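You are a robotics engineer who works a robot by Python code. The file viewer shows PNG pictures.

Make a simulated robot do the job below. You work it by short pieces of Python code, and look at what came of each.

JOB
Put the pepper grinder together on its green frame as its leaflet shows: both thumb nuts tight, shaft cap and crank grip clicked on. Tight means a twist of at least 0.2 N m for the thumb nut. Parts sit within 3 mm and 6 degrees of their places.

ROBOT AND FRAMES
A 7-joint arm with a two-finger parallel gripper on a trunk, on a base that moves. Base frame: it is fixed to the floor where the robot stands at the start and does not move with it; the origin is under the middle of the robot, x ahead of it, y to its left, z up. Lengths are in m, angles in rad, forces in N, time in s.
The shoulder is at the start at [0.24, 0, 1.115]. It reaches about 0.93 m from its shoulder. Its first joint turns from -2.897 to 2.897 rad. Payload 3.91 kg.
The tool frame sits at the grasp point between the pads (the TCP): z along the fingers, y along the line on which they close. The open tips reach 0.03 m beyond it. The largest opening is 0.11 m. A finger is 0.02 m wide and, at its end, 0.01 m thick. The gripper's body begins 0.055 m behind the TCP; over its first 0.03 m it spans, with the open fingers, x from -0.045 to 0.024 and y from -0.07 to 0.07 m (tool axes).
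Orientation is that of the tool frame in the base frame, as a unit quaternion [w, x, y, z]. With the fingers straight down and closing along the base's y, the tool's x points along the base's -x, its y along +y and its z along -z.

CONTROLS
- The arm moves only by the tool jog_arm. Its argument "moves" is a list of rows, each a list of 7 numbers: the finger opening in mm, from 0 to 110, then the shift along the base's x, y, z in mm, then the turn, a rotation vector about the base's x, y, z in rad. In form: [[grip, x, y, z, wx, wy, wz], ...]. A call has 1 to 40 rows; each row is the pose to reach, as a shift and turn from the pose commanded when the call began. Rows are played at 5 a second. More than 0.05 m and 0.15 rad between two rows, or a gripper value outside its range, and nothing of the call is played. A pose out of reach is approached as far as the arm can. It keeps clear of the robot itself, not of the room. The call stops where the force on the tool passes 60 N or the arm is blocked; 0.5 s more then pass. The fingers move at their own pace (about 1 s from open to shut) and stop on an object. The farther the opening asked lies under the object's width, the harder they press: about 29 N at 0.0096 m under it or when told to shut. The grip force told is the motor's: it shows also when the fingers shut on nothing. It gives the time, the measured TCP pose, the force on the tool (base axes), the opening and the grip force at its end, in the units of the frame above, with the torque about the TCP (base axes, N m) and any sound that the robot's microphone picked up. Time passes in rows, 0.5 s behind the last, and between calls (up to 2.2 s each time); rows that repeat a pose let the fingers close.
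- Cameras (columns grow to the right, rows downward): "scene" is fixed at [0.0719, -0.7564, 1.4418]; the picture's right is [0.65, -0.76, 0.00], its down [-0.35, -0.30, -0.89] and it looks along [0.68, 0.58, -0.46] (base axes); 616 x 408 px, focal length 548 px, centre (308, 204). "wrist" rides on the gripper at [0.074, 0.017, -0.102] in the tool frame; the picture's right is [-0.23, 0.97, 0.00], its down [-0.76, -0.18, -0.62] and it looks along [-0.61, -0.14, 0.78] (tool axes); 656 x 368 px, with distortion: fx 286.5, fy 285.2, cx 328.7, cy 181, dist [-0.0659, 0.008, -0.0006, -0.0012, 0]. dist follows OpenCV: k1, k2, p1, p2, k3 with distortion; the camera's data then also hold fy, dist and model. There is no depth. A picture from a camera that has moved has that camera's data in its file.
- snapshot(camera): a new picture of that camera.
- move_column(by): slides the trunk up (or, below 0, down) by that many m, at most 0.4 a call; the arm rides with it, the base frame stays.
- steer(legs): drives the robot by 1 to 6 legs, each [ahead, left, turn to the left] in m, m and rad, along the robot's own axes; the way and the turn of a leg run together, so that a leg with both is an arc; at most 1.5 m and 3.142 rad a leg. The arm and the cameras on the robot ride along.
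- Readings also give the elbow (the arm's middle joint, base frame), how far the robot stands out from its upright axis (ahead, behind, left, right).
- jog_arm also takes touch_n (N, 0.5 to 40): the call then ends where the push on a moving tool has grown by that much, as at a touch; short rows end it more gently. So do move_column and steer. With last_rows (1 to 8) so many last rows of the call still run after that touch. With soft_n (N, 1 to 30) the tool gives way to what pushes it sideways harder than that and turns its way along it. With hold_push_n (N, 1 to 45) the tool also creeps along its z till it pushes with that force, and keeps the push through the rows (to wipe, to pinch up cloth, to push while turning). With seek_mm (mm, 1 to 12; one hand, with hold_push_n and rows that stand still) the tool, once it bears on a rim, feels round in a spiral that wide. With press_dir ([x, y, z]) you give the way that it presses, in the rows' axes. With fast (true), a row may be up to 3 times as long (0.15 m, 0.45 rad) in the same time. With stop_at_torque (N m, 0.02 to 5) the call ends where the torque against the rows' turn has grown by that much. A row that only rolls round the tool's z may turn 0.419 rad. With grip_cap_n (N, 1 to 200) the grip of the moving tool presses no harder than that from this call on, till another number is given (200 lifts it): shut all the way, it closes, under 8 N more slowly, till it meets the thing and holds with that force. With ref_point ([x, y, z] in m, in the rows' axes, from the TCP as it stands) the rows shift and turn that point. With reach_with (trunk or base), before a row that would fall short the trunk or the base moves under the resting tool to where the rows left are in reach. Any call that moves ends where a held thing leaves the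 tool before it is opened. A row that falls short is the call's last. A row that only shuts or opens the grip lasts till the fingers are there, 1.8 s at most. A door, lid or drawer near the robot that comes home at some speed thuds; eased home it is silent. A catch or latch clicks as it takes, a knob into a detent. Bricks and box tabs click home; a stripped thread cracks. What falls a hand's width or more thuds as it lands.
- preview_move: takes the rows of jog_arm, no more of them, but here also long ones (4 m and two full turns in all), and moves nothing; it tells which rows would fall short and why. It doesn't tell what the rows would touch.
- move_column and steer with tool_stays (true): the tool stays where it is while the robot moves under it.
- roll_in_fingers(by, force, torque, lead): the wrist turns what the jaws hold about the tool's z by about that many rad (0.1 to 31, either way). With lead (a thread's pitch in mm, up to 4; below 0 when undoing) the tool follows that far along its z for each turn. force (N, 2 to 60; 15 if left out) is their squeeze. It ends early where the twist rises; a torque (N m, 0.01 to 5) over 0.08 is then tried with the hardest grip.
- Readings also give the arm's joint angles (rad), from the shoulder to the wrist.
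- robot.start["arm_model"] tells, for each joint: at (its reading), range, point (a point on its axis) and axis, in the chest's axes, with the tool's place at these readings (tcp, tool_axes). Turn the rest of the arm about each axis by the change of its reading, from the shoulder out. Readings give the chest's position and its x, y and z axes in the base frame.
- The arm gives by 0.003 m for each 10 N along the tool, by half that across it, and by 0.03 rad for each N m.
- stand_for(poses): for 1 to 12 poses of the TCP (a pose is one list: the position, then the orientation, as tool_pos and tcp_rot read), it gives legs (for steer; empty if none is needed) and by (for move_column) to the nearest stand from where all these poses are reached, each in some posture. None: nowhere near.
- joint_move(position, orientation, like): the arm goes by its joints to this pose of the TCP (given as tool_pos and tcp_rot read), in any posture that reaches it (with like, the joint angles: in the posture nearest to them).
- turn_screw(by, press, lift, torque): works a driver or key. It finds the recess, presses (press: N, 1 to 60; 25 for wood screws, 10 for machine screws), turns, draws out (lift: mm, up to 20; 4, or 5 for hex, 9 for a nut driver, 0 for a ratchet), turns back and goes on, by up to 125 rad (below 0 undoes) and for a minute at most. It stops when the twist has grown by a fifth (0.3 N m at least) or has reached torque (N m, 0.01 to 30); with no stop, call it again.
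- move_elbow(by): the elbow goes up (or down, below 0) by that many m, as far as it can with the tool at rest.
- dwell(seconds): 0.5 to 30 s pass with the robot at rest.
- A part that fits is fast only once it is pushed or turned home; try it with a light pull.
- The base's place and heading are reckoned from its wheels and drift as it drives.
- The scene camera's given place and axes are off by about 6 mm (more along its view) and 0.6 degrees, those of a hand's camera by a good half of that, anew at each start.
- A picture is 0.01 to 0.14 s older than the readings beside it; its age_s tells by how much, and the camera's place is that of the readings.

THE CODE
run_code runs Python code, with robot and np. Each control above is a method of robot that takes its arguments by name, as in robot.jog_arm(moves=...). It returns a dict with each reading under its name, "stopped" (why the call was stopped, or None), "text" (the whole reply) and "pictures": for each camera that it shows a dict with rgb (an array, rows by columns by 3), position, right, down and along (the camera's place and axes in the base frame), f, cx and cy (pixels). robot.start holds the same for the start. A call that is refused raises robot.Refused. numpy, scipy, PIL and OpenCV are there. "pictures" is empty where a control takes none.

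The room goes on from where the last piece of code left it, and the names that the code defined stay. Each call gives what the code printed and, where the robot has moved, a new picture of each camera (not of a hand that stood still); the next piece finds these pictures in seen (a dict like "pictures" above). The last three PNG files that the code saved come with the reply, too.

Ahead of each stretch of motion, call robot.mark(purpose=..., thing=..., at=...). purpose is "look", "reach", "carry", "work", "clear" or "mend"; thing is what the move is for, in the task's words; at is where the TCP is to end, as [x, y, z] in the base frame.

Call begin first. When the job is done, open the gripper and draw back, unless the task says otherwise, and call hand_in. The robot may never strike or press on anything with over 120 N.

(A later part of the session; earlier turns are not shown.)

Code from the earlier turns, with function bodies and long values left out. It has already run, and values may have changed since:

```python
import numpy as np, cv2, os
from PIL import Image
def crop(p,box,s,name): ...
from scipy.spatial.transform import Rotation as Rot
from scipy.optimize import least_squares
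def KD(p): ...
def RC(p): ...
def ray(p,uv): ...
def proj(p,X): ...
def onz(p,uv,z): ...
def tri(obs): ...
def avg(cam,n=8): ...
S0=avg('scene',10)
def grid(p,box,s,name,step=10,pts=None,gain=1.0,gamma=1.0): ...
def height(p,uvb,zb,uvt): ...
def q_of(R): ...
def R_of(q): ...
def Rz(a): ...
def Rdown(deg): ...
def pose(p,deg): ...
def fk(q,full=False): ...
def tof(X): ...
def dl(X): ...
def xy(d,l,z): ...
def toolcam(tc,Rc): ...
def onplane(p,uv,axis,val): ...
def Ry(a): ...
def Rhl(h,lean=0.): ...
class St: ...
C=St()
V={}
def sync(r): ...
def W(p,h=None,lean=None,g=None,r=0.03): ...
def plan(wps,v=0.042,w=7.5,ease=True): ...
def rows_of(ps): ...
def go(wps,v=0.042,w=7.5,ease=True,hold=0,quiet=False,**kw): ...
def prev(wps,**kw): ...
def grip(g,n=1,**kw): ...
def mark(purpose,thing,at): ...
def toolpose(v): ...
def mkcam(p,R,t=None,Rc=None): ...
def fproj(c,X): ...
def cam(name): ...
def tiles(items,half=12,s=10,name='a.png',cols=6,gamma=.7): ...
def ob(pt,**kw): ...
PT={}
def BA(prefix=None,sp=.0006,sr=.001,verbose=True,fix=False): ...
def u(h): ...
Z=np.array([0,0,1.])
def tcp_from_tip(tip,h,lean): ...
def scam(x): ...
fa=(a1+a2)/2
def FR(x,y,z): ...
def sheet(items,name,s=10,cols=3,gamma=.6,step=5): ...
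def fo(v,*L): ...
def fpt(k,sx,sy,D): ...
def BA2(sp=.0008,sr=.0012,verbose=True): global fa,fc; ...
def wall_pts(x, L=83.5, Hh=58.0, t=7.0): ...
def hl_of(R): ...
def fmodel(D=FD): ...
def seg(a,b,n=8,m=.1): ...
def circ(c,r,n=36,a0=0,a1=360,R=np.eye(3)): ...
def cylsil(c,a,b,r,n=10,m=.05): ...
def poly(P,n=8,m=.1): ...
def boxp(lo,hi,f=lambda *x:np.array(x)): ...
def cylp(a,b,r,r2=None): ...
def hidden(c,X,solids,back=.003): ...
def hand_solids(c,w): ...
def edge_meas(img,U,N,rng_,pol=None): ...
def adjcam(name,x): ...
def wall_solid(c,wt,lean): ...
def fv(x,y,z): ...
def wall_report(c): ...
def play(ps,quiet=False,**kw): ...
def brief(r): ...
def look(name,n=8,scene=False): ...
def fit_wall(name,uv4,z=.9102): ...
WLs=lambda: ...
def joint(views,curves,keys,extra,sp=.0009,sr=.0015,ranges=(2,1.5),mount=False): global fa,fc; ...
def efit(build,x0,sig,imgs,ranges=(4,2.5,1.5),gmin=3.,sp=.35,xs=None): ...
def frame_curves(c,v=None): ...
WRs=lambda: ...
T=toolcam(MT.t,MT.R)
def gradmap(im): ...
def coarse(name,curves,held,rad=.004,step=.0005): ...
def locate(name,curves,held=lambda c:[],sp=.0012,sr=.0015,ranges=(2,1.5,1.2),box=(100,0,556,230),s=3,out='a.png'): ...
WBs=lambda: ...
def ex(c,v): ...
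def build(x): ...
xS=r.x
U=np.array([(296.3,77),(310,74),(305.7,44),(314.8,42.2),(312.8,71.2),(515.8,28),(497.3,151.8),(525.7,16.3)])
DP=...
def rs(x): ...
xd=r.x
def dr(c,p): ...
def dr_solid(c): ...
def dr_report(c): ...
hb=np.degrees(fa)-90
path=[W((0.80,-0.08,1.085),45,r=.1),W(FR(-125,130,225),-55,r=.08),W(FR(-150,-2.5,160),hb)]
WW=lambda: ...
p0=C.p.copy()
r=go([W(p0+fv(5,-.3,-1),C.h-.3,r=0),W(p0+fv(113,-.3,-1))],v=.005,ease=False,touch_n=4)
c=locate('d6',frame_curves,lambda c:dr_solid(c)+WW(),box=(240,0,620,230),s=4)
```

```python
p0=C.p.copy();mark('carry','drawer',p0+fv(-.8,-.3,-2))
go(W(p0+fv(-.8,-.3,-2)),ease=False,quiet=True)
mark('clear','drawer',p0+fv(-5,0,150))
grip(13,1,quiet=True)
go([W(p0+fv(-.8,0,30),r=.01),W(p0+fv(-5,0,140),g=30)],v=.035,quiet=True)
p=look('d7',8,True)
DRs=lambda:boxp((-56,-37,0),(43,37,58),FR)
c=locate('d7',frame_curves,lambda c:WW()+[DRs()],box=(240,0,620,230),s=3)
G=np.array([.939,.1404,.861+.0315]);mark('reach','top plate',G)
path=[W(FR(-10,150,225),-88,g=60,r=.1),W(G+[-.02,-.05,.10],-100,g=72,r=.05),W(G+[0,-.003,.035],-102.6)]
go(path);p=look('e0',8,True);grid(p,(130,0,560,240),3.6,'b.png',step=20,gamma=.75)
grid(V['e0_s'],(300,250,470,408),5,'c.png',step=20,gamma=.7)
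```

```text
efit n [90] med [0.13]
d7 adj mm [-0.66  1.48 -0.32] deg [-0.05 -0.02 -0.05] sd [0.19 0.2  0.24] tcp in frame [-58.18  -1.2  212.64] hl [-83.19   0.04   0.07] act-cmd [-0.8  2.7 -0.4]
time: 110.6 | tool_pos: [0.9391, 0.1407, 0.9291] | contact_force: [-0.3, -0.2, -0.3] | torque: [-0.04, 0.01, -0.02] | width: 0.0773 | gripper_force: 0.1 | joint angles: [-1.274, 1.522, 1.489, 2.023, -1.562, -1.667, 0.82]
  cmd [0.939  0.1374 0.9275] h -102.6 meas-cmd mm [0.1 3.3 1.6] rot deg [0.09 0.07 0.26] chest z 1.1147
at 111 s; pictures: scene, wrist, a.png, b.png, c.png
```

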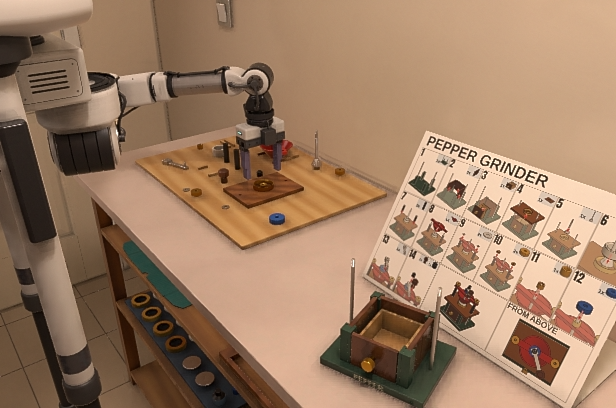

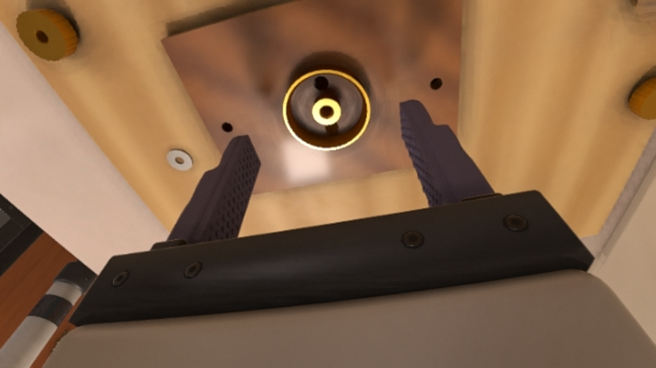

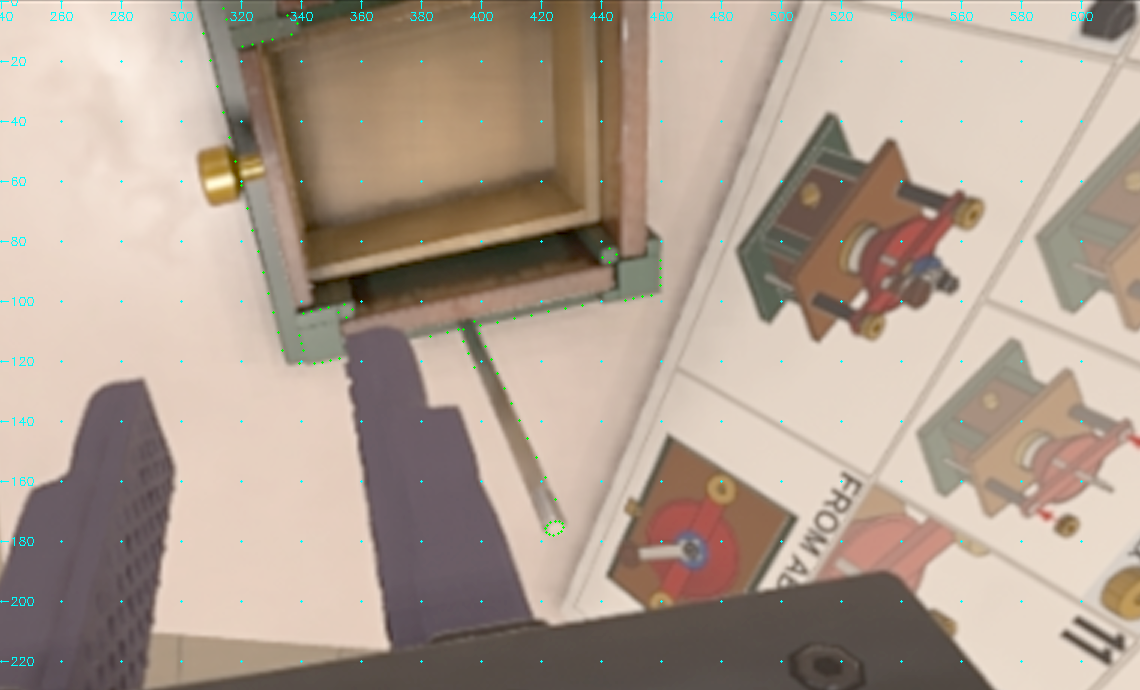

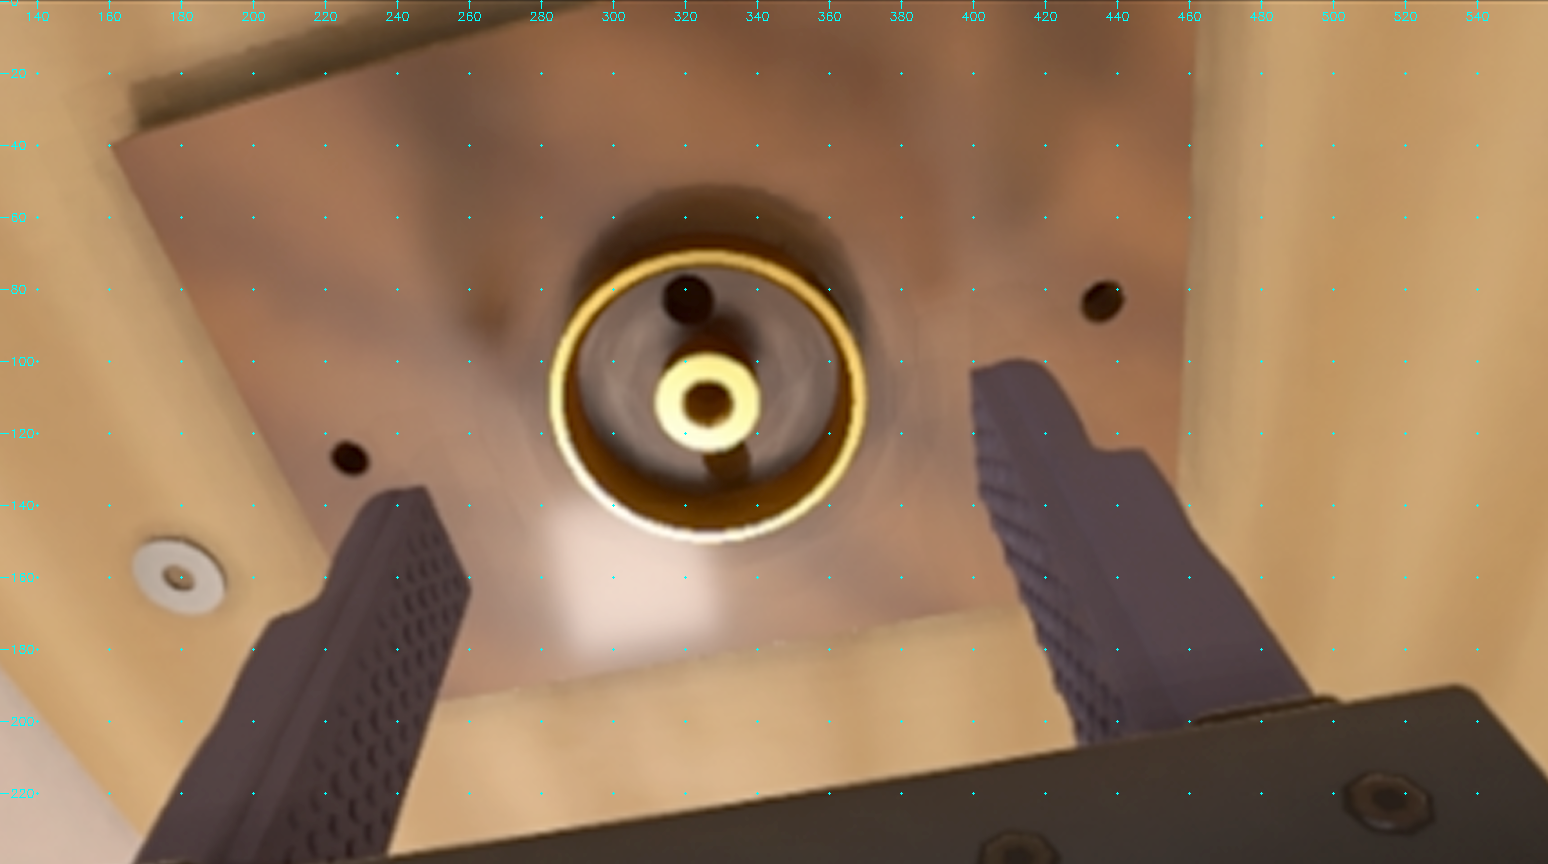

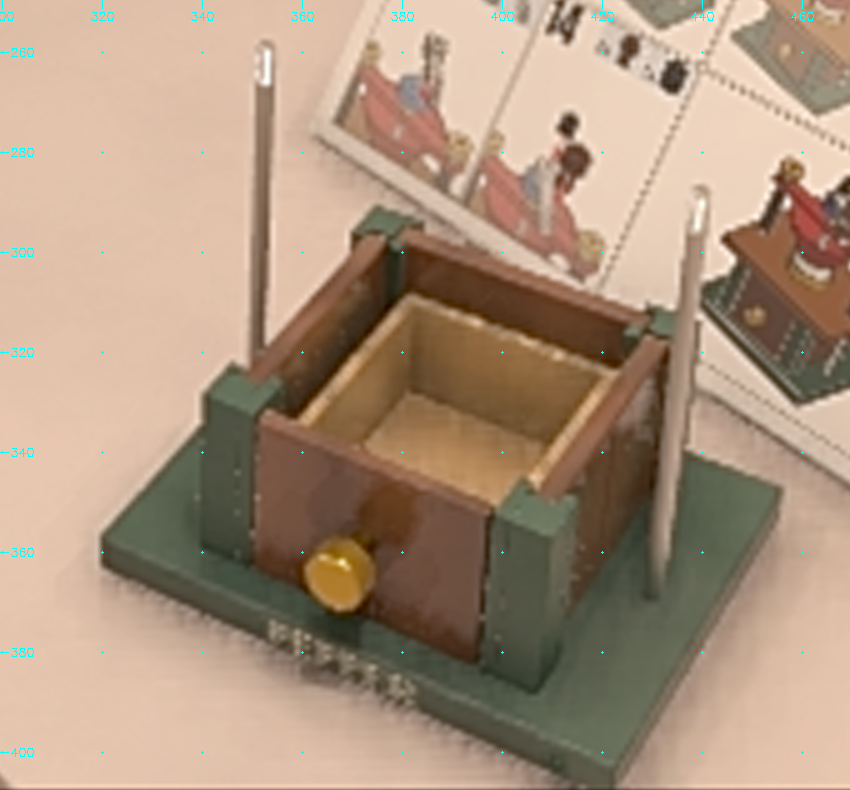

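```python
DK=dict(hx=59.2,hy=82.,ry=68.2,rh=3.5,Ro=25.,Ri=23.,Hr=10.,bo=8.,bi=3.8,Hb=9.)
def deck_curves(p,R,D=None):
    D=D or DK;f=lambda x,y,z:p+R@np.array([x,y,z])*1e-3
    cur=poly([f(sx*D['hx'],sy*D['hy'],0) for sx,sy in((1,1),(1,-1),(-1,-1),(-1,1))],16,.04)
    cur+=[circ(f(0,s*D['ry'],0),D['rh']*1e-3,20,R=R) for s in(1,-1)]
    cur+=[circ(f(0,0,D['Hr']),D[k]*1e-3,48,R=R) for k in('Ro','Ri')]+[circ(f(0,0,D['Hb']),D[k]*1e-3,24,R=R) for k in('bo','bi')]
    return cur
def fit_multi(views,model,x0,sig,extra=lambda c,v:[],sp=.0007,sr=.001,ranges=(3,2,1.5,1.2),gmin=3.):
    n=len(x0)
    def build(x):
        out=[]
        for i,v in enumerate(views):
            c=adjcam(v,x[n+6*i:n+6*i+6]);m=model(x[:n],c);cur,sol=m if isinstance(m,tuple) else (m,[]);out.append((c,cur,sol+hand_solids(c,V[v]['width'])+extra(c,v)))
        return out
    X0=np.r_[x0,np.zeros(6*len(views))];xs=np.r_[x0,np.ravel([V[v].get('adj',np.zeros(6)) for v in views])]
    x,sd,oo=efit(build,X0,np.r_[sig,np.tile([sp]*3+[sr]*3,len(views))],[V[v]['rgb'] for v in views],ranges,xs=xs,gmin=gmin)
    for i,v in enumerate(views):V[v]['adj']=x[n+6*i:n+6*i+6];print(v,(V[v]['adj'][:3]*1e3).round(2),np.degrees(V[v]['adj'][3:]).round(2))
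    return x[:n],sd[:n],oo
ob('B.deckh',e0=(226.8,126.7));ob('B.boss',e0=(326.3,111.4));ob('B.dc2',e0=(160.5,39.7));ob('B.wa2',e0=(179.3,159.6));ob('B.deckh2',c0=(348,91),e0=(435.8,83.4))
_=BA('B.',sp=.0008,fix=True,verbose=False);print(PT['B.deckh'],PT['B.deckh2'],PT['B.boss'],np.linalg.norm(PT['B.deckh']-PT['B.deckh2']))
e=PT['B.deckh2']-PT['B.deckh'];dp=(PT['B.deckh2']+PT['B.deckh'])/2;dy=np.arctan2(e[1],e[0])-np.pi/2
ks=list(DK)
x,sd,oo=fit_multi(['c0','d0','e0'],lambda x,c:deck_curves(x[:3],Rz(x[3]),dict(zip(ks,x[4:]))),np.r_[dp,dy,list(DK.values())],[.002]*3+[.01]+[1,1,.2,.5,1,1,1.5,1,.5,1.5])
DK.update(zip(ks,x[4:]));dp=x[:3];dy=x[3];print(dp,np.degrees(dy),sd[:3]*1e3,{k:round(float(v),2) for k,v in DK.items()})
grid(V['e0'],(130,0,490,210),4.2,'a.png',step=20,gamma=.75,pts=oo[2])
```

```text
mount [ 0.0717  0.0186 -0.1015] rot deg [0. 0. 0.] sd [3. 3. 3.] [0.4011 0.4011 0.4011] fg [-0.3481  0.7284  0.1596] rms 0.1492001967268164 frms 0.358758066306918
big []
[0.8727 0.1551 0.8613] [1.0047 0.1258 0.8626] [0.9389 0.1402 0.8701] 0.13522591704386105
efit n [189, 198, 219] med [0.11, 0.11, 0.1]
c0 [ 0.33  0.62 -0.03] [ 0.01 -0.01 -0.04]
d0 [-0.26 -0.97  0.13] [ 0.   -0.02  0.02]
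e0 [-0.04  0.35 -0.01] [ 0.05 -0.02  0.02]
[0.9385 0.1405 0.8612] -102.62270211094385 [0.4116 0.4123 0.6341] {'hx': 59.87, 'hy': 81.85, 'ry': 67.84, 'rh': 3.44, 'Ro': 24.1, 'Ri': 24.1, 'Hr': 11.09, 'bo': 8.61, 'bi': 4.2, 'Hb': 9.23}
at 111 s; pictures: a.png
```

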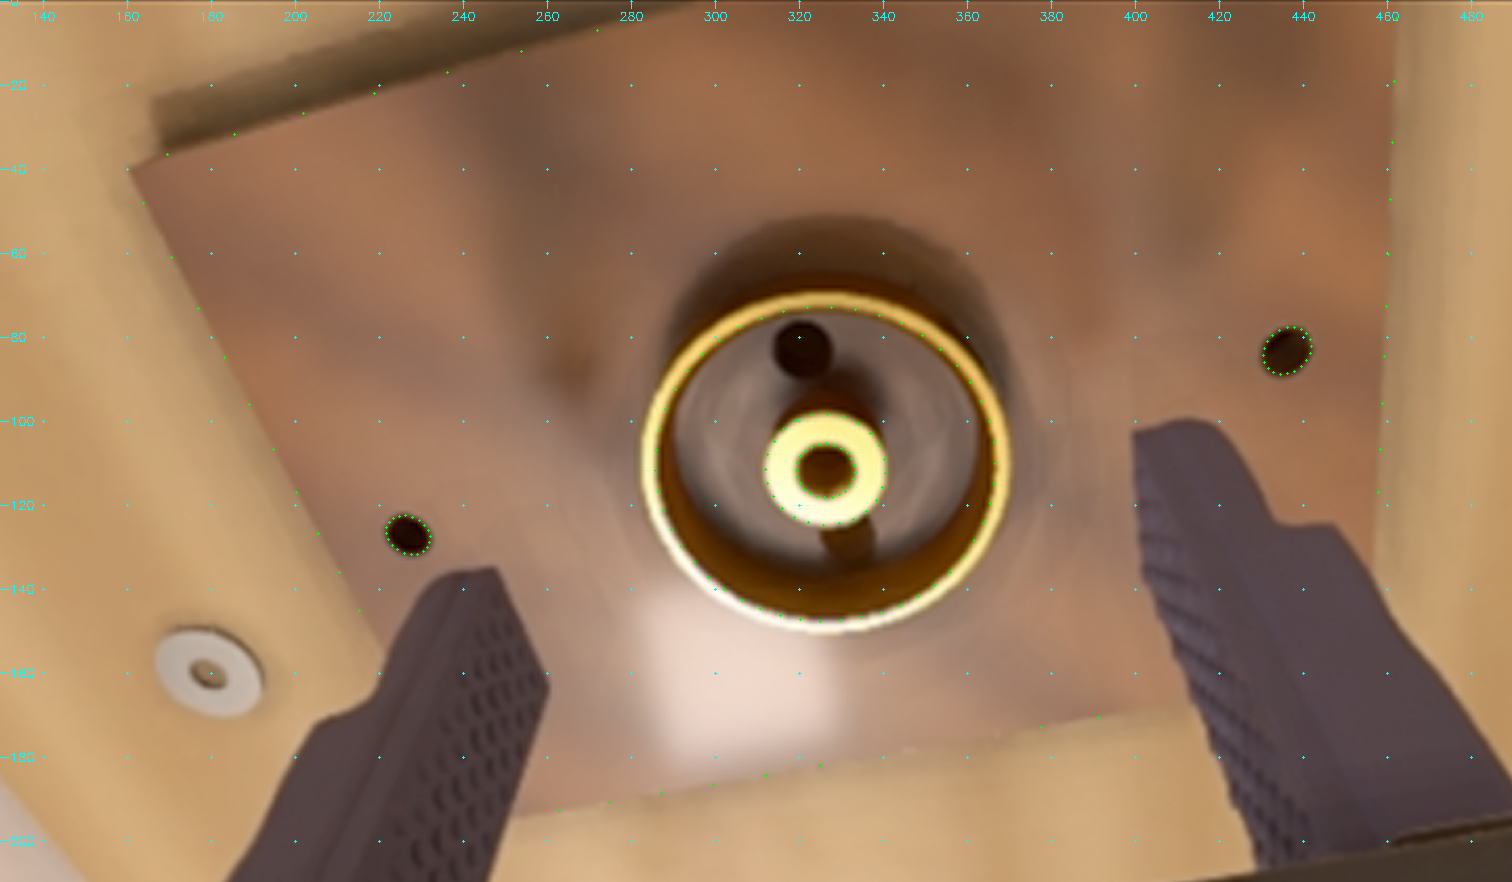

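```python
DK['Ro']=26.3
c=cam('e0');G=dp+(.0302+.0015)*Z;d=G-c['tp'];print(d,hl_of(c['tR']));Gc=C.p+d;hh=C.h+(np.degrees(dy)-hl_of(c['tR'])[0])
mark('reach','top plate',Gc)
go([W(Gc+.02*Z,hh,r=.005,g=64),W(Gc)],v=.015,quiet=True)
grip(0,2)
p=look('e1',8)
mark('carry','top plate',FR(0,0,103))
go([W(Gc+.03*Z,r=.01),W(Gc+.11*Z+[-.03,-.03,0])],v=.03)
p=look('e2',8,True)
def fit_deck_hand(name,x0=None):
    c=dict(T);c['tp']=np.zeros(3);c['tR']=np.eye(3)
    Rb=np.diag([-1.,1,-1])
    def build(x): return [(c,deck_curves(x[:3],Rot.from_rotvec(x[3:]).as_matrix()@Rb),hand_solids(c,V[name]['width']))]
    x,sd,o=efit(build,[0,0,.0317,0,0,0],[.001,.001,.001,.01,.01,.01],[V[name]['rgb']],(4,2.5,1.5,1.2),xs=x0)
    print(name,'deck in tool mm',(x[:3]*1e3).round(2),'deg',np.degrees(x[3:]).round(2),'sd',(sd[:3]*1e3).round(2));return x,o[0]
x1,o=fit_deck_hand('e1');xk,o=fit_deck_hand('e2',x1)
grid(V['e2'],(100,0,520,230),3.6,'a.png',step=20,gamma=.75,pts=o)
```

```text
[ 0.0002 -0.0003 -0.0364] (np.float64(-102.49085783351646), np.float64(0.043075926193071205), np.float64(-0.12982774316254653))
time: 113.3 | tool_pos: [0.9388, 0.1391, 0.892] | contact_force: [-0.8, 0.5, 0.9] | mean force: [-0.26, 0.23, 0.58] | torque: [-0.02, 0.19, 0.01] | width: 0.0516 | gripper_force: 28.4 | joint angles: [-1.278, 1.47, 1.555, 2.023, -1.487, -1.628, 0.833]
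  cmd [0.9392 0.1371 0.8911] h -102.73 meas-cmd mm [-0.4  2.   0.9] rot deg [ 0.    0.   -0.18] chest z 1.1147
time: 115.0 | tool_pos: [0.9098, 0.1077, 1.001] | contact_force: [0.2, 0.0, -0.9] | torque: [0.0, -0.03, 0.01] | width: 0.0516 | gripper_force: 28.9 | joint angles: [-1.243, 1.637, 1.363, 2.093, -1.735, -1.716, 0.705]
  cmd [0.9092 0.1071 1.0011] h -102.73 meas-cmd mm [ 0.6  0.6 -0.1] rot deg [-0.16  0.02 -0.18] chest z 1.1175
efit n [212] med [0.22]
e1 deck in tool mm [ 0.52 -0.04 31.37] deg [ 0.04 -0.08 -0.49] sd [0.04 0.03 0.05]
efit n [212] med [0.22]
e2 deck in tool mm [ 0.52 -0.03 31.38] deg [ 0.06 -0.17 -0.42] sd [0.04 0.03 0.05]
at 115 s; pictures: scene, wrist, a.png
```

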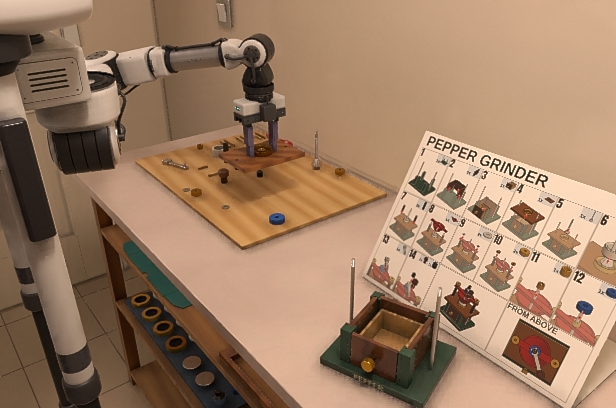

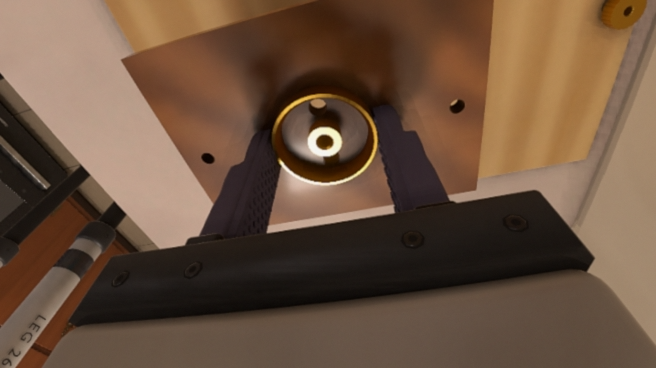

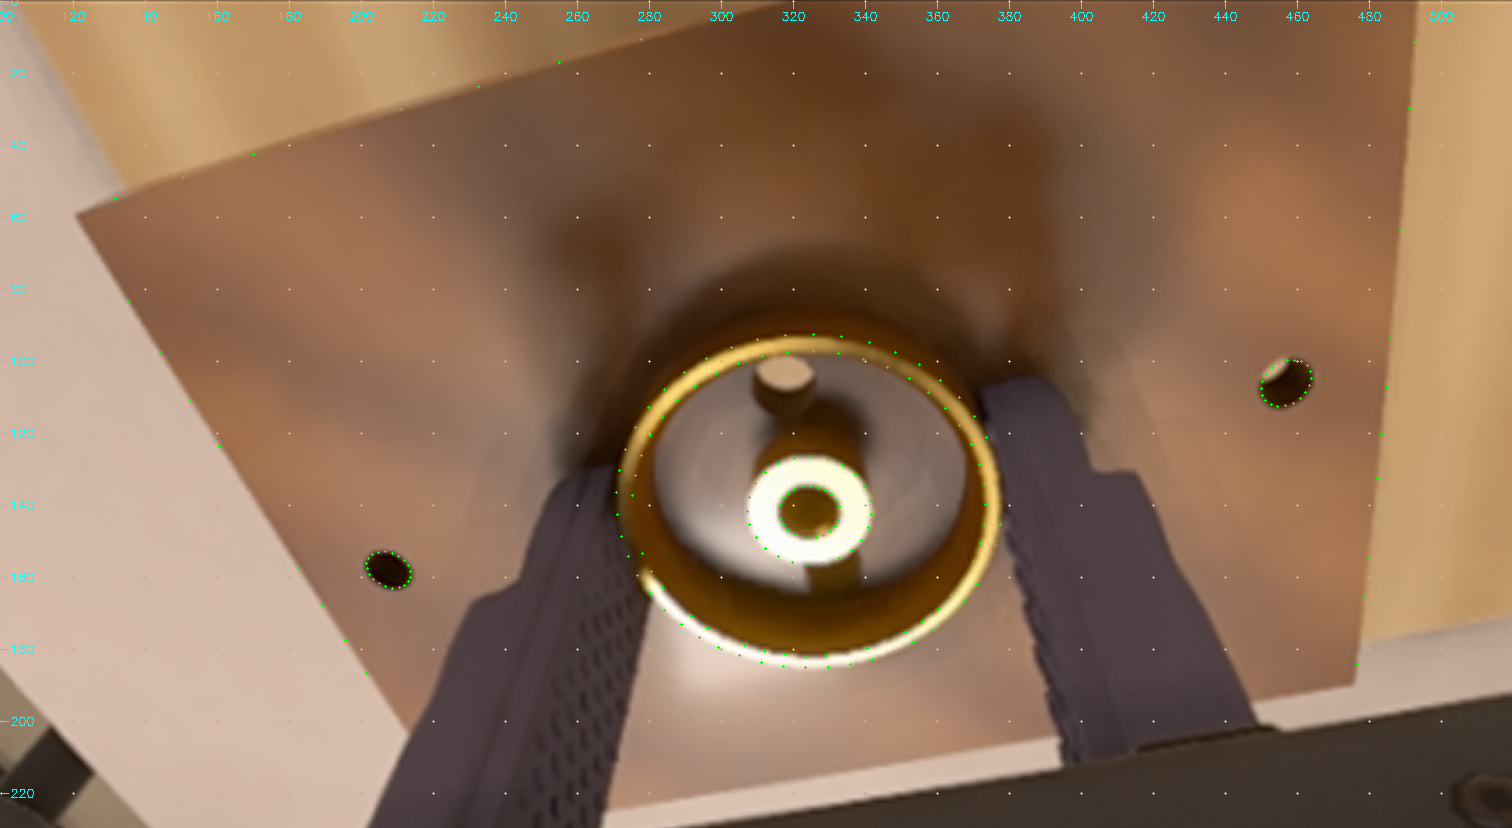

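```python
OFF=np.array([-.0006,.0027,0.0])  # actual minus commanded near the frame
hk=np.degrees(fa)-180-.42+.1
need=FR(0,0,149.3+10+8)-Rhl(hk,0)@xk[:3]
path=[W((0.76,-0.13,1.08),-135,r=.1),W(need-OFF+[0,.0,.02],hk,r=.02),W(need-OFF)]
go(path);p=look('e3',8,True)
x3,o=fit_deck_hand('e3',xk)
def est(name):
    v=V[name];p,R=toolpose(v);return (p+v['mp']+v['cp']+OFF)/3,Rot.from_matrix([R,v['mR'],v['cR']]).mean().as_matrix()
def deck_report(tp,tR,x):
    Rd=tR@Rot.from_rotvec(x[3:]).as_matrix()@np.diag([-1.,1,-1]);pc=tp+tR@x[:3]
    Hs=[tof(pc+Rd@np.array([0,s*.068,-.009])) for s in(-1,1)];print('holes',[h.round(2) for h in Hs],'mid',np.mean(Hs,0).round(2));return pc,Rd
v=V['e3'];print(tof(toolpose(v)[0]),tof(v['mp']),tof(v['cp']+OFF));pc,Rd=deck_report(*est('e3'),x3)
grid(V['e3_s'],(300,200,480,408),6,'a.png',step=20,gamma=.7)
```

```text
time: 118.8 | tool_pos: [0.6436, -0.4244, 1.052] | contact_force: [-1.1, 0.6, -2.1] | torque: [-0.02, -0.01, 0.01] | width: 0.0516 | gripper_force: 29.3 | joint angles: [0.321, 1.824, 1.485, 1.478, -1.817, -1.672, 0.979]
  cmd [ 0.6444 -0.4259  1.0504] h -173.2 meas-cmd mm [-0.8  1.5  1.6] rot deg [-0.12  0.11 -0.04] chest z 1.1177
efit n [210] med [0.27]
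e3 deck in tool mm [ 0.33 -0.13 31.37] deg [-0.05 -0.1  -0.38] sd [0.04 0.03 0.05]
[ -0.6709   0.6387 198.5756] [ -0.8783  -1.2168 200.3016] [ -0.5156  -0.025  198.6814]
holes [array([ -0.44,  67.86, 158.66]), array([ -0.37, -68.14, 158.98])] mid [ -0.4   -0.14 158.82]
at 119 s; pictures: scene, wrist, a.png
```

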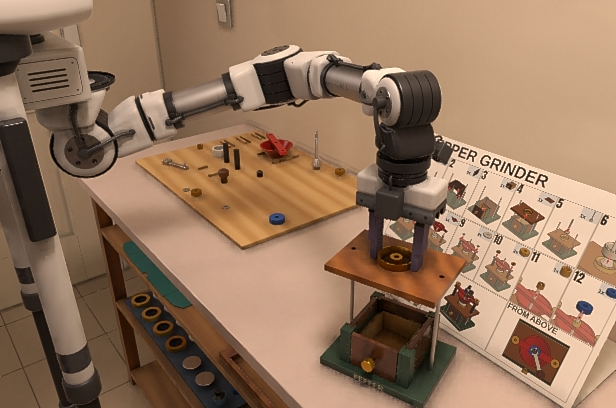

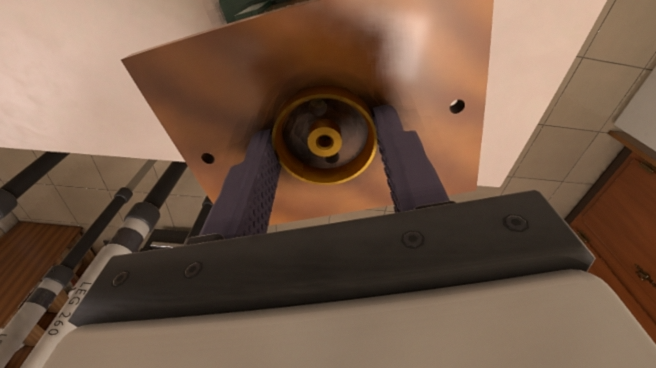

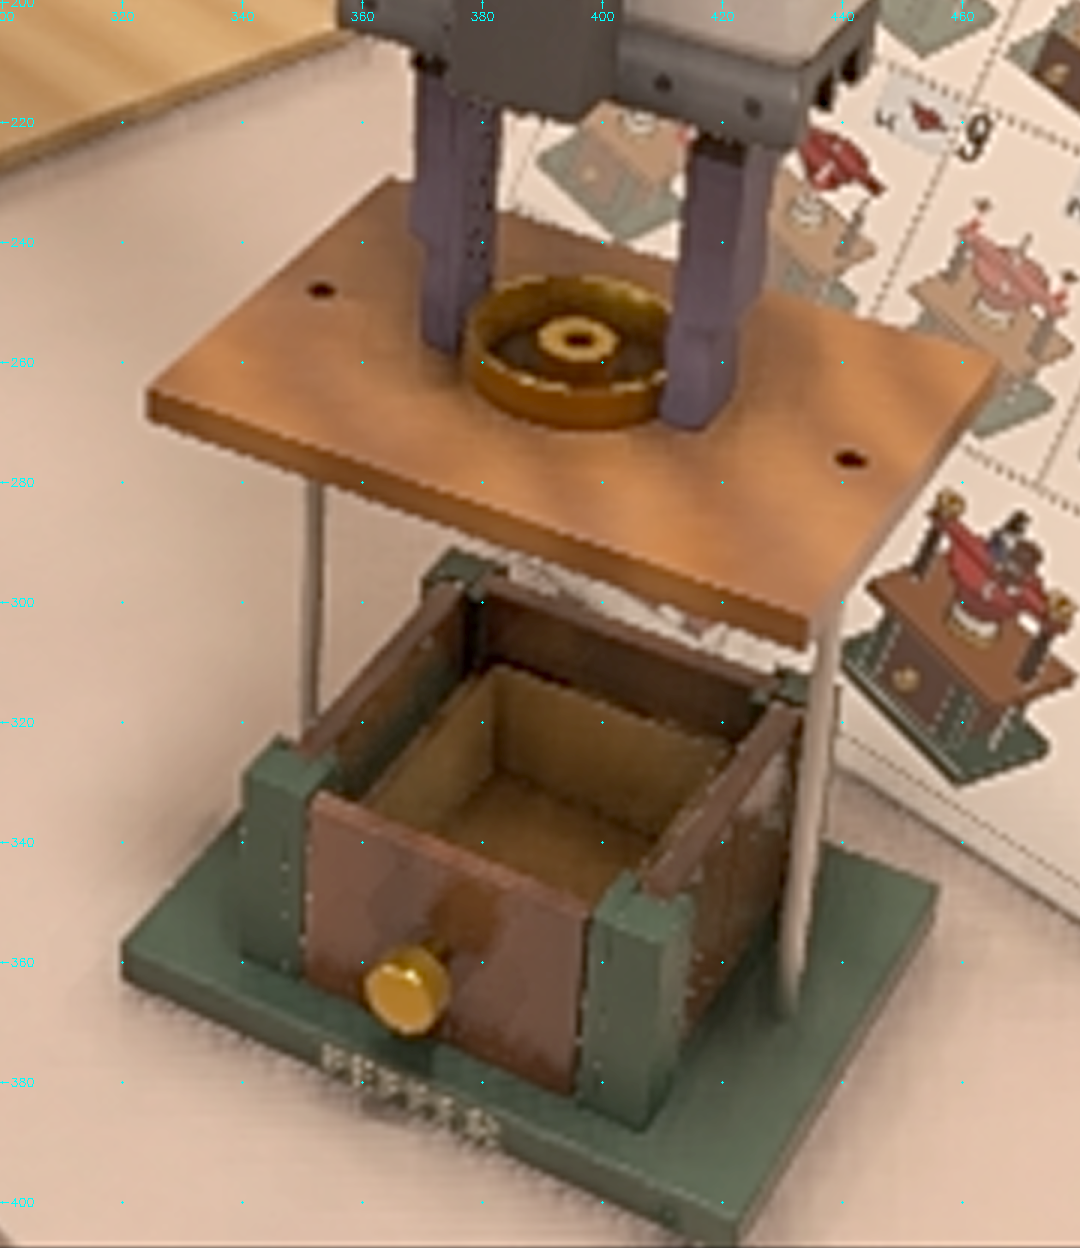

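```python
def build(x):
    c=scam(x);cur,sol=frame_curves(c);return [(c,cur,sol)]
xS,sd,o=efit(build,xS,[.004]*3+[.003]*3,[S0['rgb']],(2,1.5,1.2));SC=scam(xS);print(xS)
def build(x):
    pc_=FR(*x[:3]);R=Rz(fa+x[3]);cur=deck_curves(pc_,R)
    c0=cam('e3');return [(SC,cur[:6]+cur[8:9],hand_solids(c0,.0516))]
x,sd,o2=efit(build,np.r_[tof(pc),0],[1.5,1.5,.6,.01],[V['e3_s']['rgb']],(2,1.5,1.2));print(x[:3],np.degrees(x[3]),sd)
ims=[grid(S0,(310,220,470,408),5,None,step=0,gamma=.7,pts=o[0]),grid(V['e3_s'],(310,220,470,408),5,None,step=0,gamma=.7,pts=o2[0])];Image.fromarray(np.hstack(ims)).save('a.png')
```

```text
efit n [193] med [0.17]
[-0.0048 -0.0007  0.0061  0.0084  0.0035 -0.0017]
efit n [122] med [0.12]
[ -1.391   -0.6259 168.7012] 0.1465633200125382 [0.5058 0.2232 0.353  0.0018]
at 119 s; pictures: a.png
```

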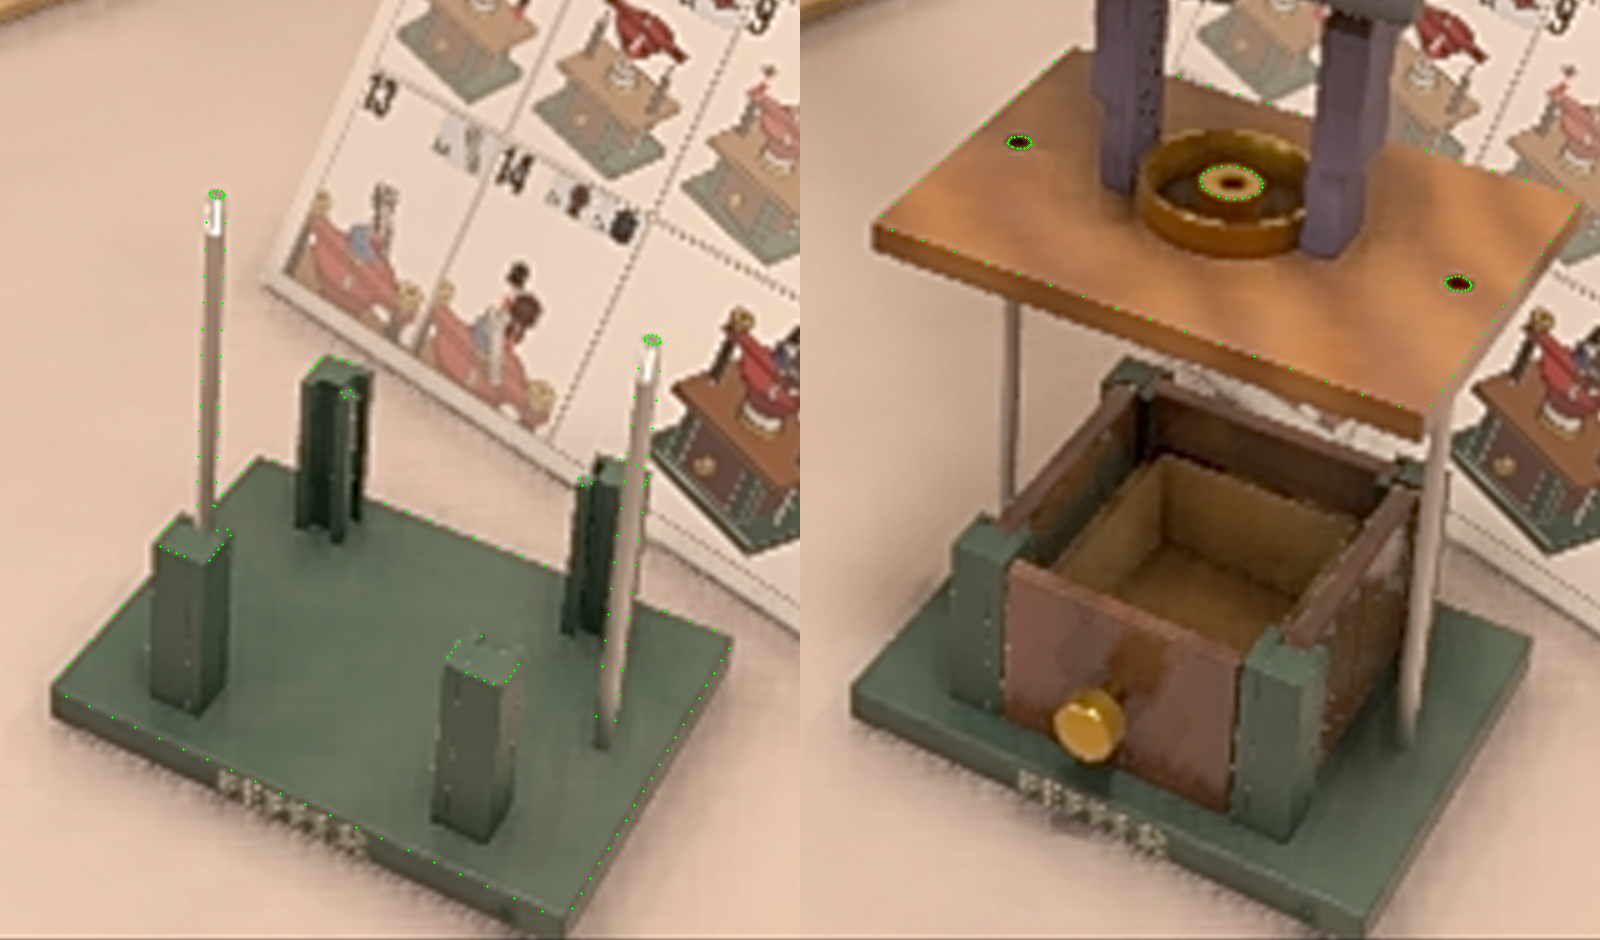

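```python
p0=C.p.copy();mark('carry','top plate',p0+fv(.6,.3,-98))
r=go([W(p0+fv(.6,.3,-4),C.h-.07,r=0),W(p0+fv(.6,.3,-103))],v=.005,ease=False,touch_n=4)
p=look('e4',8,True);x4,o=fit_deck_hand('e4',xk);pc,Rd=deck_report(*est('e4'),x4)
grid(V['e4_s'],(300,200,480,408),5,'a.png',step=20,gamma=.7)
```

```text
time: 123.6 | tool_pos: [0.6438, -0.4239, 0.9557] | contact_force: [0.0, -0.1, -1.8] | torque: [-0.02, 0.01, 0.02] | width: 0.0516 | gripper_force: 28.6 | joint angles: [0.307, 1.707, 1.595, 1.548, -1.707, -1.546, 0.949] | stopped in row 21: the force on the tool changed by as much as was asked; the commanded pose now lies on the row's line, as far along as the tool got
  cmd [ 0.645  -0.4255  0.9541] h -173.27 meas-cmd mm [-1.2  1.6  1.6] rot deg [-0.12  0.11  0.03] chest z 1.1169
efit n [201] med [0.36]
e4 deck in tool mm [ 0.39 -0.07 31.45] deg [ 0.07  0.21 -0.5 ] sd [0.04 0.03 0.06]
holes [array([-0.16, 68.14, 63.38]), array([  0.25, -67.86,  63.44])] mid [ 0.05  0.14 63.41]
at 124 s; pictures: scene, wrist, a.png
```

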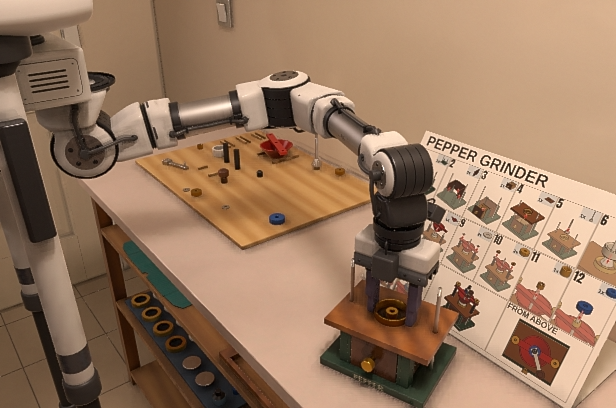

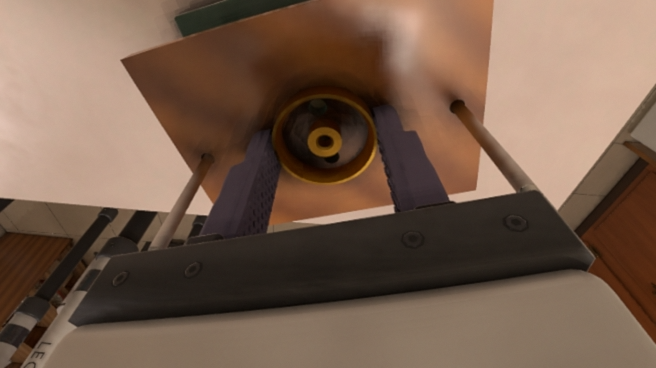

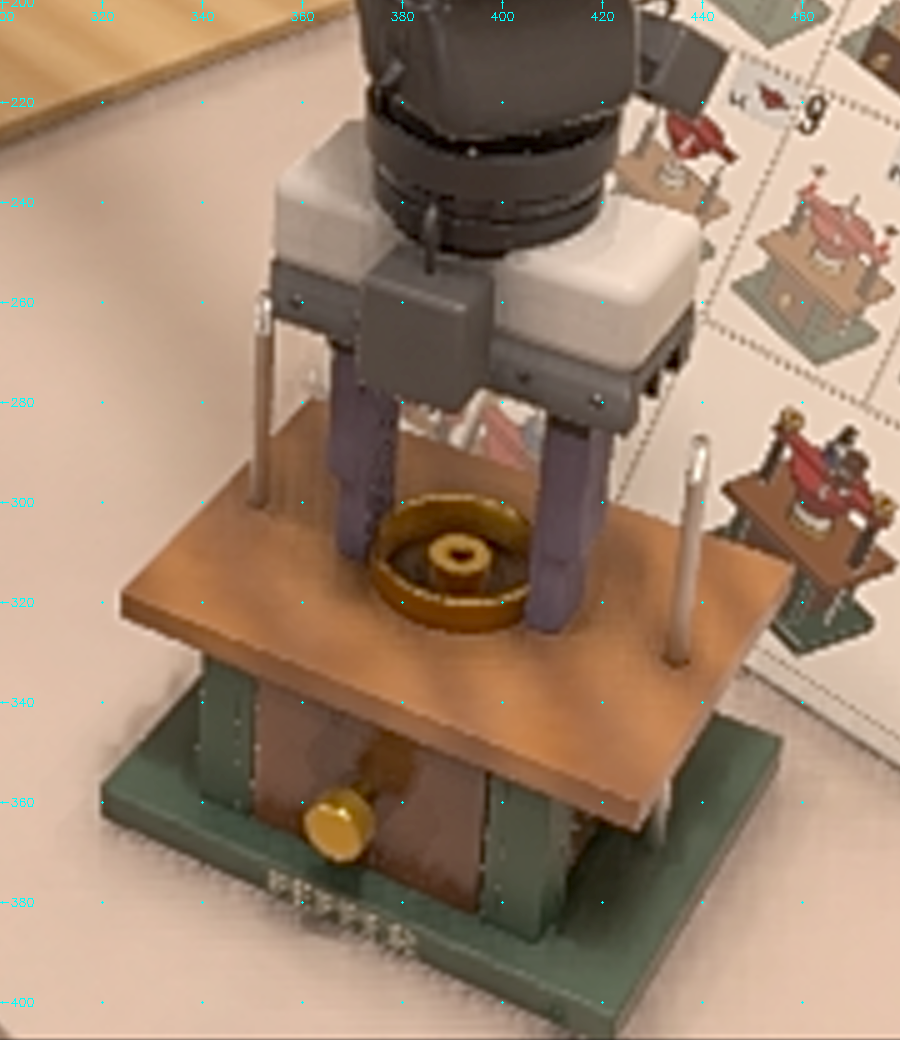

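```python
p0=C.p.copy();go(W(p0-.001*Z),ease=False,quiet=True)
mark('clear','top plate',p0+fv(0,0,100))
grip(62,1,quiet=True)
go([W(p0+fv(0,0,30),r=.01),W(p0+fv(10,0,105))],v=.035,quiet=True)
p=look('e5',8,True)
src=np.float32([(519.8,318.6),(570,346.6),(550.6,385.6),(502.4,354.6)]);dst=np.float32([(100,100),(950,100),(950,780),(100,780)])
Hm=cv2.getPerspectiveTransform(src,dst);im=cv2.warpPerspective(S0['rgb'],Hm,(1050,950),flags=cv2.INTER_CUBIC);Image.fromarray(im).save('b.png')
q=cv2.perspectiveTransform(np.float32([[(534.6,351.4),(540.6,375.4)]]),Hm)[0]/5;print(q,q[1]-q[0],np.degrees(np.arctan2(*(q[1]-q[0]))))
print(tri([(SC,np.array((316,159.5))),(cam('c0'),np.array((456,11.5)))]),onz(SC,(316,168),.851),height(SC,(316,168),.851,(316,130)))
ZD=71.4;dkx=np.zeros(3)
def asm1(c,v=None):
    cur,sol=frame_curves(c);R=Rz(fa+dkx[2]);dk=FR(dkx[0],dkx[1],ZD);cur+=deck_curves(dk,R)
    return cur,sol+[boxp((-60.5,-82.5,ZD-10),(60.5,82.5,ZD-.5),FR)]
c=locate('e5',asm1,box=(100,0,556,230))
```

```text
[[105.8064  89.7089]
 [152.3354 145.7634]] [46.5289 56.0545] 39.694897
(array([1.1311, 0.127 , 0.8764]), [array([ 0.4, -0.1]), array([-1.1, -0.1])]) [1.1303 0.1276 0.851 ] (np.float64(0.10949246700494977), array([-0.0825,  0.0002]))
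efit n [265] med [0.12]
e5 adj mm [ 0.22  0.05 -1.28] deg [-0.05  0.02 -0.15] sd [0.12 0.13 0.12] tcp in frame [  9.78  -0.28 206.94] hl [-173.31   -0.22    0.15] act-cmd [-0.8  2.1 -0.4]
at 126 s; pictures: scene, wrist, b.png, a.png
```

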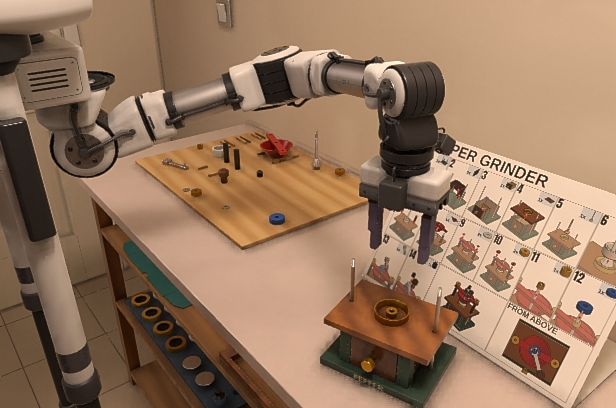

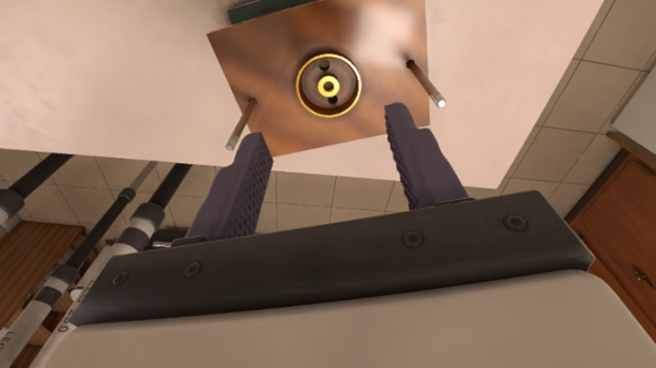

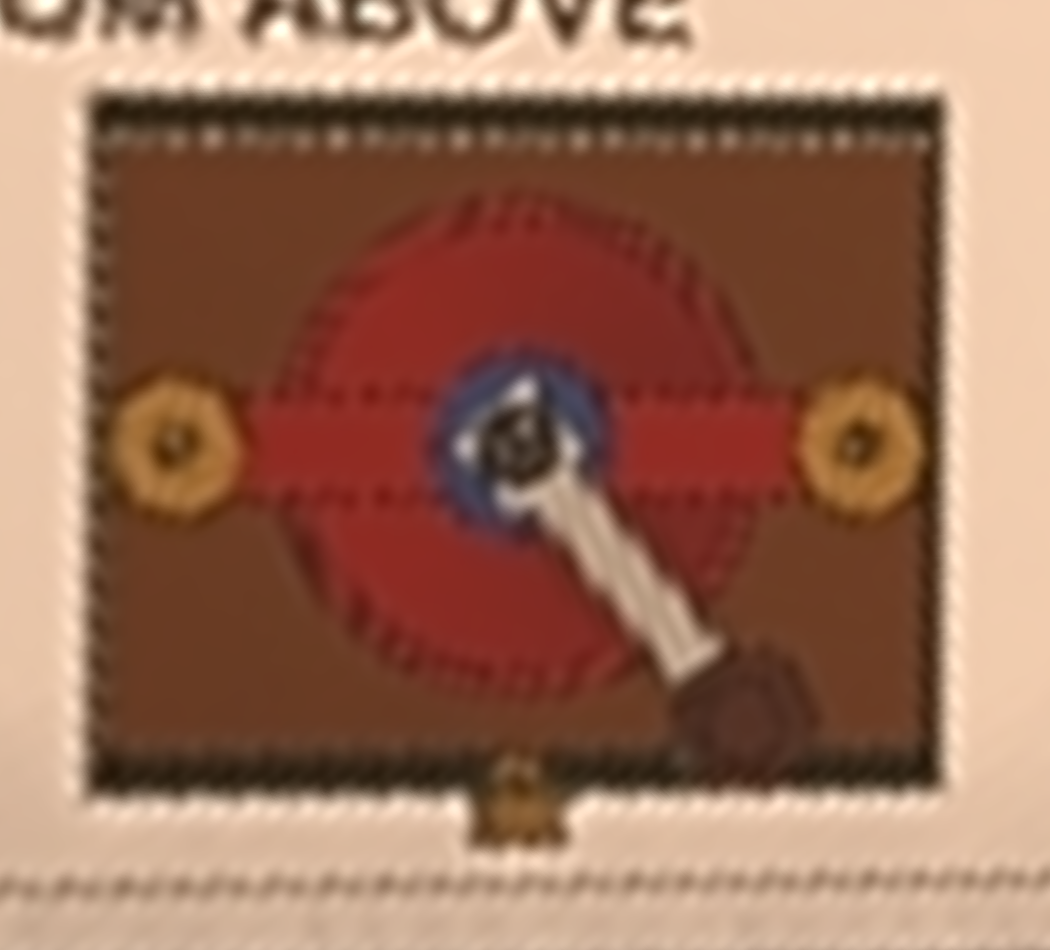

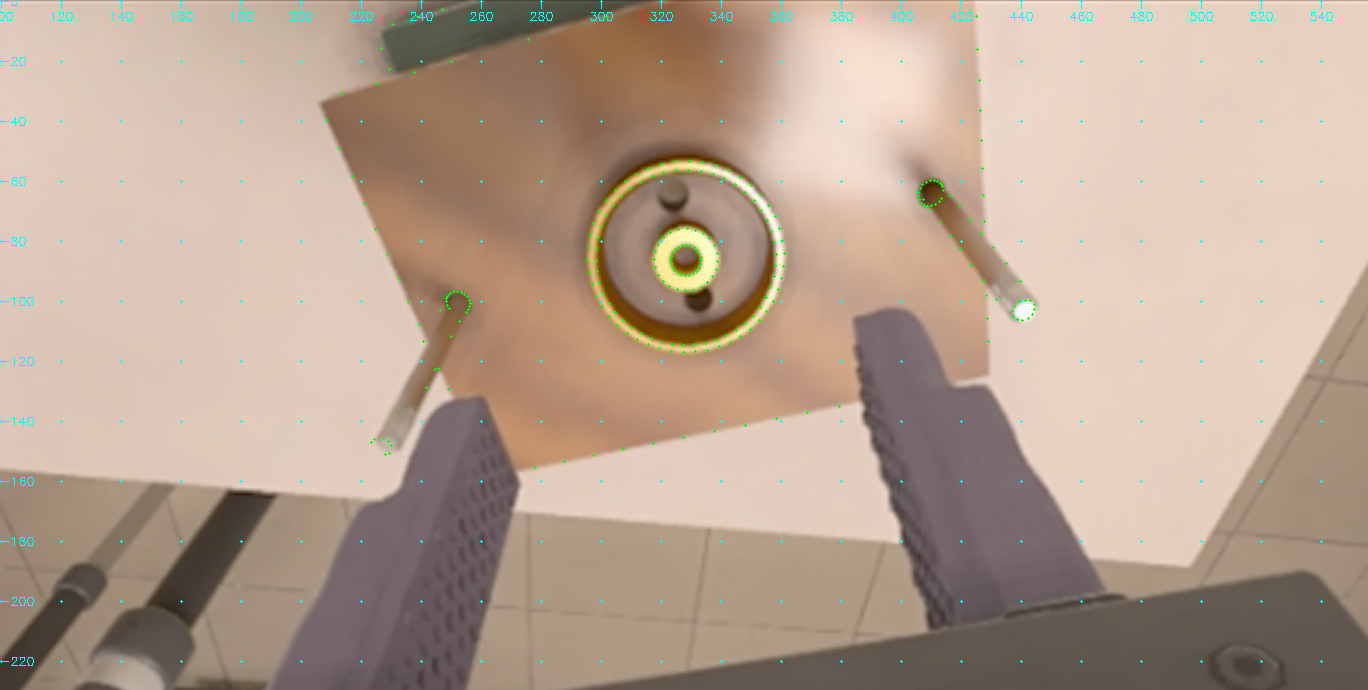

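```python
SH=np.array([1.1307,.1273,.851]);mark('reach','shaft',SH+.115*Z)
go([W(FR(20,120,215),-160,r=.08,g=40),W((0.92,-0.02,1.06),-125,r=.1,g=26),W(SH+[-.015,-.025,.165],-100,g=26)])
p=look('f0',10,True);grid(p,(200,0,480,230),5,'a.png',step=10,gamma=.9)
```

```text
time: 130.8 | tool_pos: [1.1173, 0.1061, 1.0162] | contact_force: [0.0, -0.7, -0.9] | torque: [-0.01, -0.02, 0.01] | width: 0.0257 | gripper_force: 0.2 | joint angles: [-0.824, 1.71, 1.485, 1.234, -1.674, -1.696, 1.101]
  cmd [1.1157 0.1023 1.016 ] h -100.0 meas-cmd mm [1.6 3.8 0.2] rot deg [ 0.07 -0.09  0.02] chest z 1.12
at 131 s; pictures: scene, wrist, a.png
```

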